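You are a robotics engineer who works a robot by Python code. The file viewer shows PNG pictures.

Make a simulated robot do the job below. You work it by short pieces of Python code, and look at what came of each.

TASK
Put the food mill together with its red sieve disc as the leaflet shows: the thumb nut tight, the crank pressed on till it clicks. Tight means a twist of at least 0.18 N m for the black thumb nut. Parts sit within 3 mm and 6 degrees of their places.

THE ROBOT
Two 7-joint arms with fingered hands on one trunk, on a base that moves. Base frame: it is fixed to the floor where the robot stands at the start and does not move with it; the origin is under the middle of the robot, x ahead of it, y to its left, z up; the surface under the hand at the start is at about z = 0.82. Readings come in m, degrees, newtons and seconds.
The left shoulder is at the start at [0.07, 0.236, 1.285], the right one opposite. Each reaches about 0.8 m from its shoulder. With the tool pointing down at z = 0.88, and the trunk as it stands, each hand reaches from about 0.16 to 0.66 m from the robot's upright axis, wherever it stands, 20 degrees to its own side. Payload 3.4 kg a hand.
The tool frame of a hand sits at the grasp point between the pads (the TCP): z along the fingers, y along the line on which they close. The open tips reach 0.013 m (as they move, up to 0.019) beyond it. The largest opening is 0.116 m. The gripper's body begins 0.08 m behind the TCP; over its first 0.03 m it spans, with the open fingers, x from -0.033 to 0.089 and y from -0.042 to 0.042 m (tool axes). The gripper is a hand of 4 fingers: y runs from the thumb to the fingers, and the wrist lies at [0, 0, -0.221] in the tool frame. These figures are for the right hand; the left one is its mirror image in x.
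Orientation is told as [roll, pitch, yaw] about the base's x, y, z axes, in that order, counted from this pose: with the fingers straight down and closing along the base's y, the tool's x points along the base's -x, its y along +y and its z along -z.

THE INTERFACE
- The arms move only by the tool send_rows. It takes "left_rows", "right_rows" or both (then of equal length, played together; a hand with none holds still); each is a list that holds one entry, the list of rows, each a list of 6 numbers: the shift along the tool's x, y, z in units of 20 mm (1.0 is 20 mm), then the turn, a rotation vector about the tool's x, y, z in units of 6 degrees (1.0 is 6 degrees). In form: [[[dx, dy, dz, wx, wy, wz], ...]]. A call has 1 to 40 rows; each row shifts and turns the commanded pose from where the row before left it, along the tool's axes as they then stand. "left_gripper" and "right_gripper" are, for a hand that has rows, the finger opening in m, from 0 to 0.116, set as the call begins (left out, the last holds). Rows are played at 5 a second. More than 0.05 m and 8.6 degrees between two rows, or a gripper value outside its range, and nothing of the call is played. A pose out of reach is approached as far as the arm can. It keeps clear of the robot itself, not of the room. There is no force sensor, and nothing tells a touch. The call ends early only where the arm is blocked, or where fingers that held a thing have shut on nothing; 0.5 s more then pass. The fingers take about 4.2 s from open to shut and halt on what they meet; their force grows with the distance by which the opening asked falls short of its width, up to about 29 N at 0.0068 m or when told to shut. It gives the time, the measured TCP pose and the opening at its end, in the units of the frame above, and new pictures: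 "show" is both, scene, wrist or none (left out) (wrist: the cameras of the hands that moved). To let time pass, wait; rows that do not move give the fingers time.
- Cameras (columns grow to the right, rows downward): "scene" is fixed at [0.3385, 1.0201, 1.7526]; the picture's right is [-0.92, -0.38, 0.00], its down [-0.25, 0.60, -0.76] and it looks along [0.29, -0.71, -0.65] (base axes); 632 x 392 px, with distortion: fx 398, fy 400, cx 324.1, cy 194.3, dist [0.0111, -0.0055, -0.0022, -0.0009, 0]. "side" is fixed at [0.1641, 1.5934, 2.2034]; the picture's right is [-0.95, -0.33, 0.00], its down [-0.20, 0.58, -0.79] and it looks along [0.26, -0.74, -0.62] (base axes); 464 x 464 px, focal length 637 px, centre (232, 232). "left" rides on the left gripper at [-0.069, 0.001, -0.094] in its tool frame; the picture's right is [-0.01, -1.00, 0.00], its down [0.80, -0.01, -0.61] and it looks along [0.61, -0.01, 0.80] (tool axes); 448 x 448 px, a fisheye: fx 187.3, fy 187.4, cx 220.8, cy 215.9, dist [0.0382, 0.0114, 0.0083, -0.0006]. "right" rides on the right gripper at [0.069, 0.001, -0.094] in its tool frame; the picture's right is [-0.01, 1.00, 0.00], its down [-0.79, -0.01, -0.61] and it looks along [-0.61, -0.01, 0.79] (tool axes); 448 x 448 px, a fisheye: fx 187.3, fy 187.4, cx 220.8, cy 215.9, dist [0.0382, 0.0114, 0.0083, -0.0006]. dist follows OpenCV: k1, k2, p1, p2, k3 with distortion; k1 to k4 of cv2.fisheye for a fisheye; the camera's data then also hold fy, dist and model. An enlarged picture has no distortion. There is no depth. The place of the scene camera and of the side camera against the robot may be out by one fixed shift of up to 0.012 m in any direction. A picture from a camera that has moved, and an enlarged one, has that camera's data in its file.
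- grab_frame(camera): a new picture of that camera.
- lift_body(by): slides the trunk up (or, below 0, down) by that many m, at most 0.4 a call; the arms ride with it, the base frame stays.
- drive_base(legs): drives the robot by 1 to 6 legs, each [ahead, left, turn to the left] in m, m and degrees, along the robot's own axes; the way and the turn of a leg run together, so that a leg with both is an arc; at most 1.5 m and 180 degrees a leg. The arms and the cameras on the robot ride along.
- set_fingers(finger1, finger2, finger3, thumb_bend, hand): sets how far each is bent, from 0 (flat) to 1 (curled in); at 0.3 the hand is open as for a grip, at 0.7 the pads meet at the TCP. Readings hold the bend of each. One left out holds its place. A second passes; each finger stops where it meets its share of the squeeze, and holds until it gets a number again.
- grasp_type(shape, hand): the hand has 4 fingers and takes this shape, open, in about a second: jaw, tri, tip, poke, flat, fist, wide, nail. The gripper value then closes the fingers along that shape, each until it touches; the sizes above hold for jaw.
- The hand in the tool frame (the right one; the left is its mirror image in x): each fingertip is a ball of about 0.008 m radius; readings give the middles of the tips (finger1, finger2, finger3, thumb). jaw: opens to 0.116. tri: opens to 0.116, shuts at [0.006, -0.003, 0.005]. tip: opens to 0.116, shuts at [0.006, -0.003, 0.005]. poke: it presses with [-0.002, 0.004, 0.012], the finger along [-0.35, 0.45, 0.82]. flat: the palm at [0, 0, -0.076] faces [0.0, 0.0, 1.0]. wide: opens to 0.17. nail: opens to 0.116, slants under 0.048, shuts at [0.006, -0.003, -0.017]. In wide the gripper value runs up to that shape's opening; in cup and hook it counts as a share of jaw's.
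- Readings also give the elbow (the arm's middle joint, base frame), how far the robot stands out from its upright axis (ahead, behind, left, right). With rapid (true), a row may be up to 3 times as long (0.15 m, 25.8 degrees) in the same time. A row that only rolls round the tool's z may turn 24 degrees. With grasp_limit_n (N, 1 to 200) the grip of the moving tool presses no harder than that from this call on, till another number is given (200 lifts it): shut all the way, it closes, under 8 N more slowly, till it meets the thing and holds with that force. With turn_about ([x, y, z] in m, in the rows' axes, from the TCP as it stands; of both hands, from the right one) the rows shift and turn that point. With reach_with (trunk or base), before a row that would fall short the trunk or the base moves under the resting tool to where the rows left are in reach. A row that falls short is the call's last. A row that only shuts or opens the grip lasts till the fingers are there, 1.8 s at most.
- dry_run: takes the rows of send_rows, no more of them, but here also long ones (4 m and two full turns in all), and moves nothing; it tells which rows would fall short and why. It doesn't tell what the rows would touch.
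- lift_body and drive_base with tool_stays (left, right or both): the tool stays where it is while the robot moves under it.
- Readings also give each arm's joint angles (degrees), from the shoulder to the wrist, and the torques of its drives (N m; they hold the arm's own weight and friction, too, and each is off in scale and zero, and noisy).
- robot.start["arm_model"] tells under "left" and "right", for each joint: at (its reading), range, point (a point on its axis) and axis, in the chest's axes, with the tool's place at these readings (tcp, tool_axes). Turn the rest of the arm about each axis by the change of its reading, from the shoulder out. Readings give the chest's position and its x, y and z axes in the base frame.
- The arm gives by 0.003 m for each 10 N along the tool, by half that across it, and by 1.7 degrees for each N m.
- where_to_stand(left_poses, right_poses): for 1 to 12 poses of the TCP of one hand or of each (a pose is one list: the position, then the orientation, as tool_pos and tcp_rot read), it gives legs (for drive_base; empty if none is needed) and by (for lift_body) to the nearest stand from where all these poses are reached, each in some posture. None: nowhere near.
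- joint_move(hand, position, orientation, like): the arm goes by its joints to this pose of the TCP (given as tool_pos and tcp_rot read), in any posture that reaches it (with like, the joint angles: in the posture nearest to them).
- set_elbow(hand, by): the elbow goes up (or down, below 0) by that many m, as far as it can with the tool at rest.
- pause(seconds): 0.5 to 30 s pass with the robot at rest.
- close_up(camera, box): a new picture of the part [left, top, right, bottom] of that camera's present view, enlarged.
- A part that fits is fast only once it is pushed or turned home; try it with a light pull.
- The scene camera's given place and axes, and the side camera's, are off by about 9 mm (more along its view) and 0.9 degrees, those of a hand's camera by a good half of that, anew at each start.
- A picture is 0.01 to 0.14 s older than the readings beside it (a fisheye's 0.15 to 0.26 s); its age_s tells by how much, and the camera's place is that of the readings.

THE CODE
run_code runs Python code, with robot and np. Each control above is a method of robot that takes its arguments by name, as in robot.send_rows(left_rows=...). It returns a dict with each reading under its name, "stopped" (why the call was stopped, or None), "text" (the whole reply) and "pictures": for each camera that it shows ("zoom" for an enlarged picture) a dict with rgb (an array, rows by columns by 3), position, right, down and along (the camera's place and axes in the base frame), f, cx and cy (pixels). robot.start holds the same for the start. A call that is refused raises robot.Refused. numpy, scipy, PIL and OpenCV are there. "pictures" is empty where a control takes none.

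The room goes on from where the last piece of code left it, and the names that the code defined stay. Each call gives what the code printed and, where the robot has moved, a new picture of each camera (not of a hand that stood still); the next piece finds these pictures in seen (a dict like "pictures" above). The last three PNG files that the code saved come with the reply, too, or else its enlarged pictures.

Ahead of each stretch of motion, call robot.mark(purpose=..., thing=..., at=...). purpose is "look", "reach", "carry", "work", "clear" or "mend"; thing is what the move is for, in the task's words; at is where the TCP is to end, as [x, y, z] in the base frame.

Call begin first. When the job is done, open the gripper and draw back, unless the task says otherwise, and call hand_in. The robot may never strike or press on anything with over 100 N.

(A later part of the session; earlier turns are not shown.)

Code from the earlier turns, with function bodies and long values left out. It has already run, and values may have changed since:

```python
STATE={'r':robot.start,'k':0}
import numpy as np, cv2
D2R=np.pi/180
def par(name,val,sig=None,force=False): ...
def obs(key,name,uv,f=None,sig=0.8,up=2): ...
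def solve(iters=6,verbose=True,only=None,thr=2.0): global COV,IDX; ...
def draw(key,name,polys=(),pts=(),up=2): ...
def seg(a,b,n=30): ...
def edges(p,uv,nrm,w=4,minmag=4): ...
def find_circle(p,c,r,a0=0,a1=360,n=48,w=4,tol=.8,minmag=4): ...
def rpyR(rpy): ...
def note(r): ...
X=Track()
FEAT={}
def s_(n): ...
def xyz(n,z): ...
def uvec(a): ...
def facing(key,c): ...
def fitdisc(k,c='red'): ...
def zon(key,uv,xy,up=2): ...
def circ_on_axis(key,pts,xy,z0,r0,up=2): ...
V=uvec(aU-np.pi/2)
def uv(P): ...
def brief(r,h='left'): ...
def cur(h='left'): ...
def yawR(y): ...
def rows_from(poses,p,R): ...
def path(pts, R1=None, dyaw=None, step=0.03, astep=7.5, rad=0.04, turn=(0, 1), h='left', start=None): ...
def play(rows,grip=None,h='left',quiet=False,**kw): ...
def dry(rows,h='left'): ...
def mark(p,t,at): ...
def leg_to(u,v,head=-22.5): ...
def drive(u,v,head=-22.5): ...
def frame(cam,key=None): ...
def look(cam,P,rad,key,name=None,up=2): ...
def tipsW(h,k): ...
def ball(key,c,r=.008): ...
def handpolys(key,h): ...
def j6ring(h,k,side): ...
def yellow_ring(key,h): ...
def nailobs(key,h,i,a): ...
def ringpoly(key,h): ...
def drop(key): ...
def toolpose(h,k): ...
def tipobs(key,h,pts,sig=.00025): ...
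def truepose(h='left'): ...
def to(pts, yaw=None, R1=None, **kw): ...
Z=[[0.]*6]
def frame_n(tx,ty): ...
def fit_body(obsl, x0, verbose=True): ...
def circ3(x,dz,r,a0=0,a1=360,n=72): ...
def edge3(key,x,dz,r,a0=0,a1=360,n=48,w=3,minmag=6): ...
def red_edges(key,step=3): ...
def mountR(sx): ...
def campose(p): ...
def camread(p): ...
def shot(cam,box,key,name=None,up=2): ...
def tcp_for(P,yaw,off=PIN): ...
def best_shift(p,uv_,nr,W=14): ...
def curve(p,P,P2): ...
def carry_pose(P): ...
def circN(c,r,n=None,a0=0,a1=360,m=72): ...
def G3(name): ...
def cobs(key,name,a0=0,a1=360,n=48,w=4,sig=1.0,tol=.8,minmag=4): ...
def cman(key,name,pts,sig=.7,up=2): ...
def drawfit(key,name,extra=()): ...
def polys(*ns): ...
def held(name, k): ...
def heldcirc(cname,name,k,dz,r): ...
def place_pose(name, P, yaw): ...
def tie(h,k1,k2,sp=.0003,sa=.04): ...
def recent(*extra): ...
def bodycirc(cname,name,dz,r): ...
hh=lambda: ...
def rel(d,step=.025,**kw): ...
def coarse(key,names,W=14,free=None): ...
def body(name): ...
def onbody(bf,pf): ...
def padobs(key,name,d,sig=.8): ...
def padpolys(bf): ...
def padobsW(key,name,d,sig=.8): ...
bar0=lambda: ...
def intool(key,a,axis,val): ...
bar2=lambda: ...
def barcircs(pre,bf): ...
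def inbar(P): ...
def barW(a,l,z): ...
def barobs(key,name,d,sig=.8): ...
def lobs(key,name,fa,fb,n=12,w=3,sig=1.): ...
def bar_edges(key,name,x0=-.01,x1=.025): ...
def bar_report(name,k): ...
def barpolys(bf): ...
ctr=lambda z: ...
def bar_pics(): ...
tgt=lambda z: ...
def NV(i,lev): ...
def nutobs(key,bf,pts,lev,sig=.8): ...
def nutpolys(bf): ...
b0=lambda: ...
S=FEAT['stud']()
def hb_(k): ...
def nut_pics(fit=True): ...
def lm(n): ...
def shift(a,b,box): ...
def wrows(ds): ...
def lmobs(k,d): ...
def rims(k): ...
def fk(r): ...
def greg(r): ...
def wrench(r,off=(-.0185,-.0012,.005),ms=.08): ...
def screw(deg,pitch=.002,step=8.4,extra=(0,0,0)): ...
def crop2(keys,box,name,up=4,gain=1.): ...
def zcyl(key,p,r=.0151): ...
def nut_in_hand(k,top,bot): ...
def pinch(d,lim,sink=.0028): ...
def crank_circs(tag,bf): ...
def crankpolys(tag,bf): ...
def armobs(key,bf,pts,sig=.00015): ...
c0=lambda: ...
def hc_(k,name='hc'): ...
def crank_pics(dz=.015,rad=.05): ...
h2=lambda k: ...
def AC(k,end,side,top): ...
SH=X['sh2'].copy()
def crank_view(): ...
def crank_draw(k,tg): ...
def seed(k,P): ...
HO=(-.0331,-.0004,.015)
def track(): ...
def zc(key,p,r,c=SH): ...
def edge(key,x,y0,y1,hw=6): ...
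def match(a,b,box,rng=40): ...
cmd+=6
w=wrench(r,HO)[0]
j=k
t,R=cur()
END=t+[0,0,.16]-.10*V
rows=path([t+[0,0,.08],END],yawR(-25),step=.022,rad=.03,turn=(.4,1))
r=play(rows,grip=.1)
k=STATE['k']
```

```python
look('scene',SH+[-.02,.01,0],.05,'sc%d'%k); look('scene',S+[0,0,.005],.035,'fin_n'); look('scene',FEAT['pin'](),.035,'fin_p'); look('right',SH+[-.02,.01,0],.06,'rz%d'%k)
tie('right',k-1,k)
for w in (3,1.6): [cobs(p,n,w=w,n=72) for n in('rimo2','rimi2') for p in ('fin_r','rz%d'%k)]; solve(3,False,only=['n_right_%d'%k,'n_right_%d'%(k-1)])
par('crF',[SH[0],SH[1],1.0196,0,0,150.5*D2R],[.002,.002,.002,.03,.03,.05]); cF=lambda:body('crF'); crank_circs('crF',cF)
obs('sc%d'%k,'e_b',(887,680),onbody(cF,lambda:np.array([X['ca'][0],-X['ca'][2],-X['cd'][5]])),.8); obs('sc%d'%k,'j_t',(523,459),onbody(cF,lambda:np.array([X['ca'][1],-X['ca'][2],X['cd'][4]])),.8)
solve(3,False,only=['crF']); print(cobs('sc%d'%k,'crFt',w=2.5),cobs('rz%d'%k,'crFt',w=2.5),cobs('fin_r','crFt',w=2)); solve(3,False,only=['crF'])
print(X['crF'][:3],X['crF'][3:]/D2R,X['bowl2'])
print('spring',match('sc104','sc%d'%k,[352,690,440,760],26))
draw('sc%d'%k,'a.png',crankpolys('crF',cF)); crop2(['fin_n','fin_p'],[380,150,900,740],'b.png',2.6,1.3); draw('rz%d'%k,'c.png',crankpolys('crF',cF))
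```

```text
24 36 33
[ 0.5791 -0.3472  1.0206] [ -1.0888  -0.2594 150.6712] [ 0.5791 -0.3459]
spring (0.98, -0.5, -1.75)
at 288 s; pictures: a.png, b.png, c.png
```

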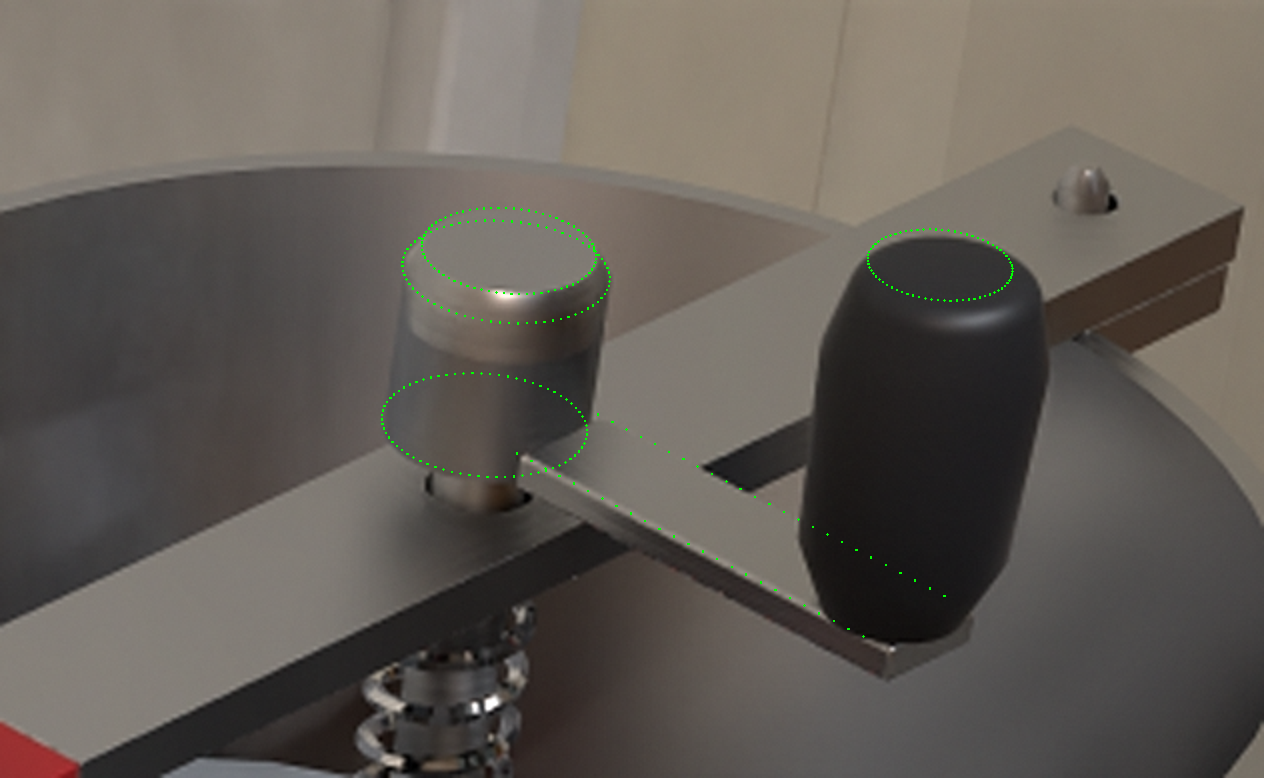

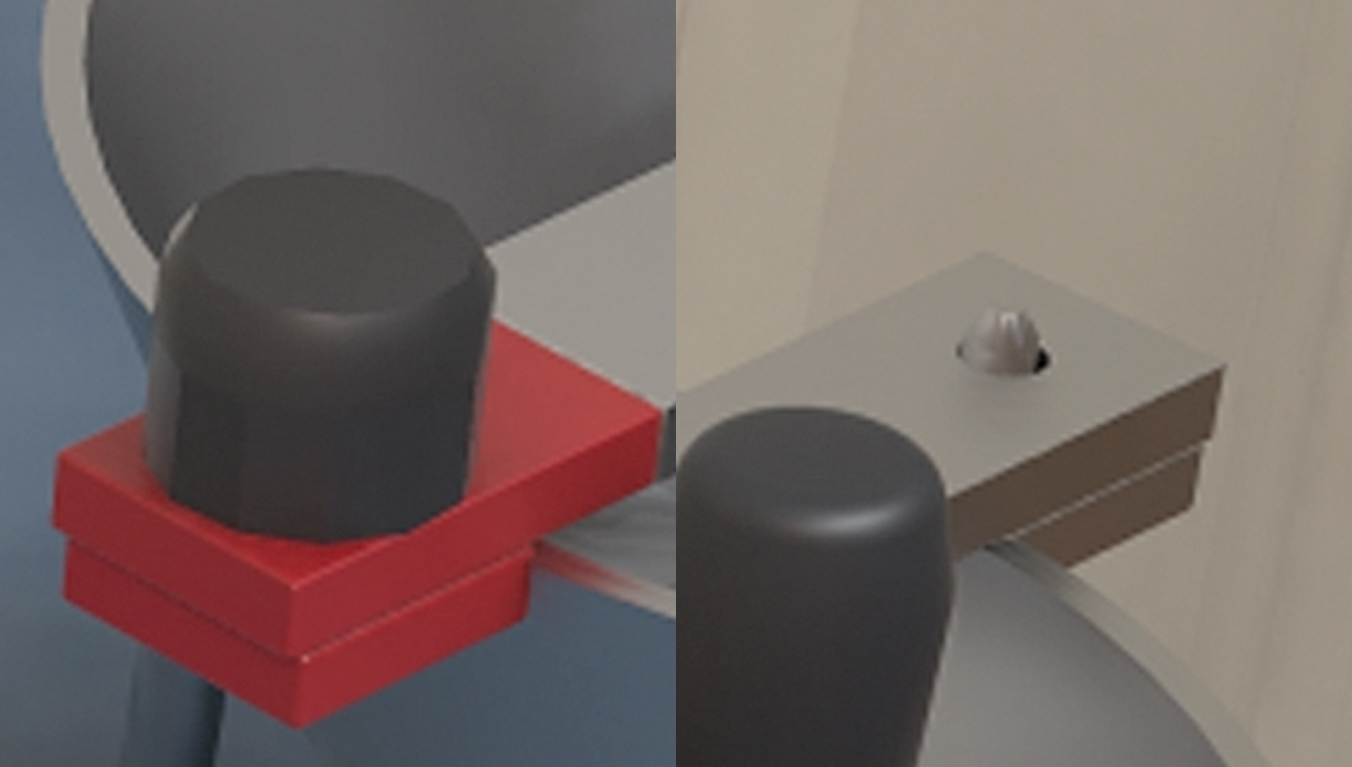

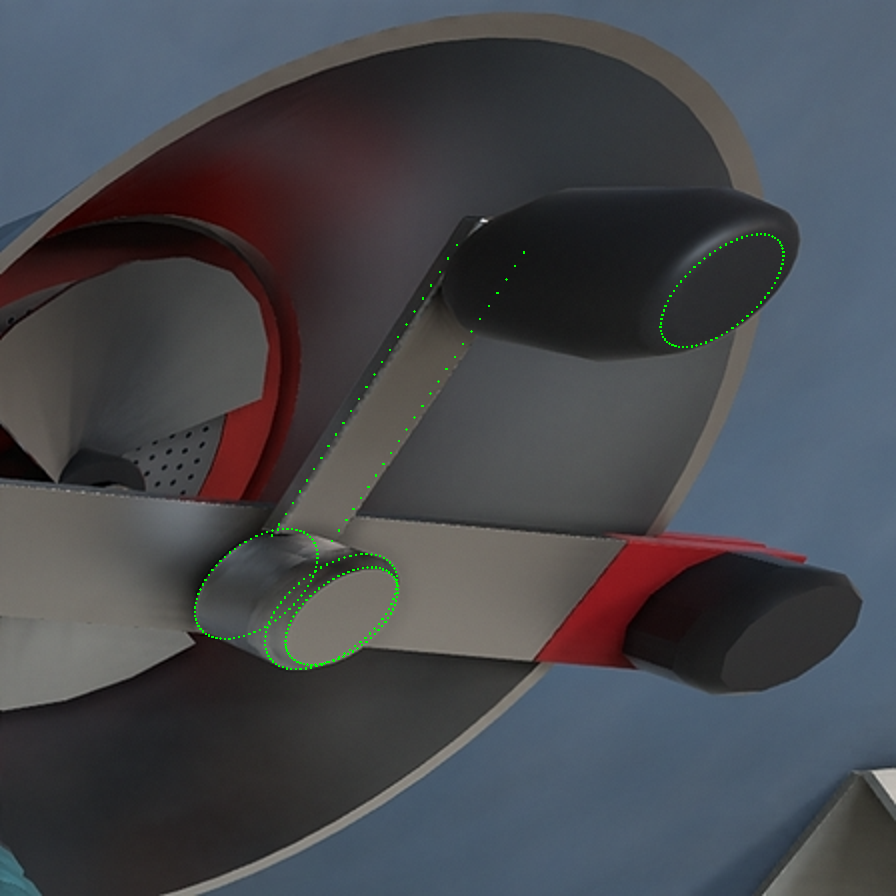

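Request:
hand_in()

```text
Handed in.
```

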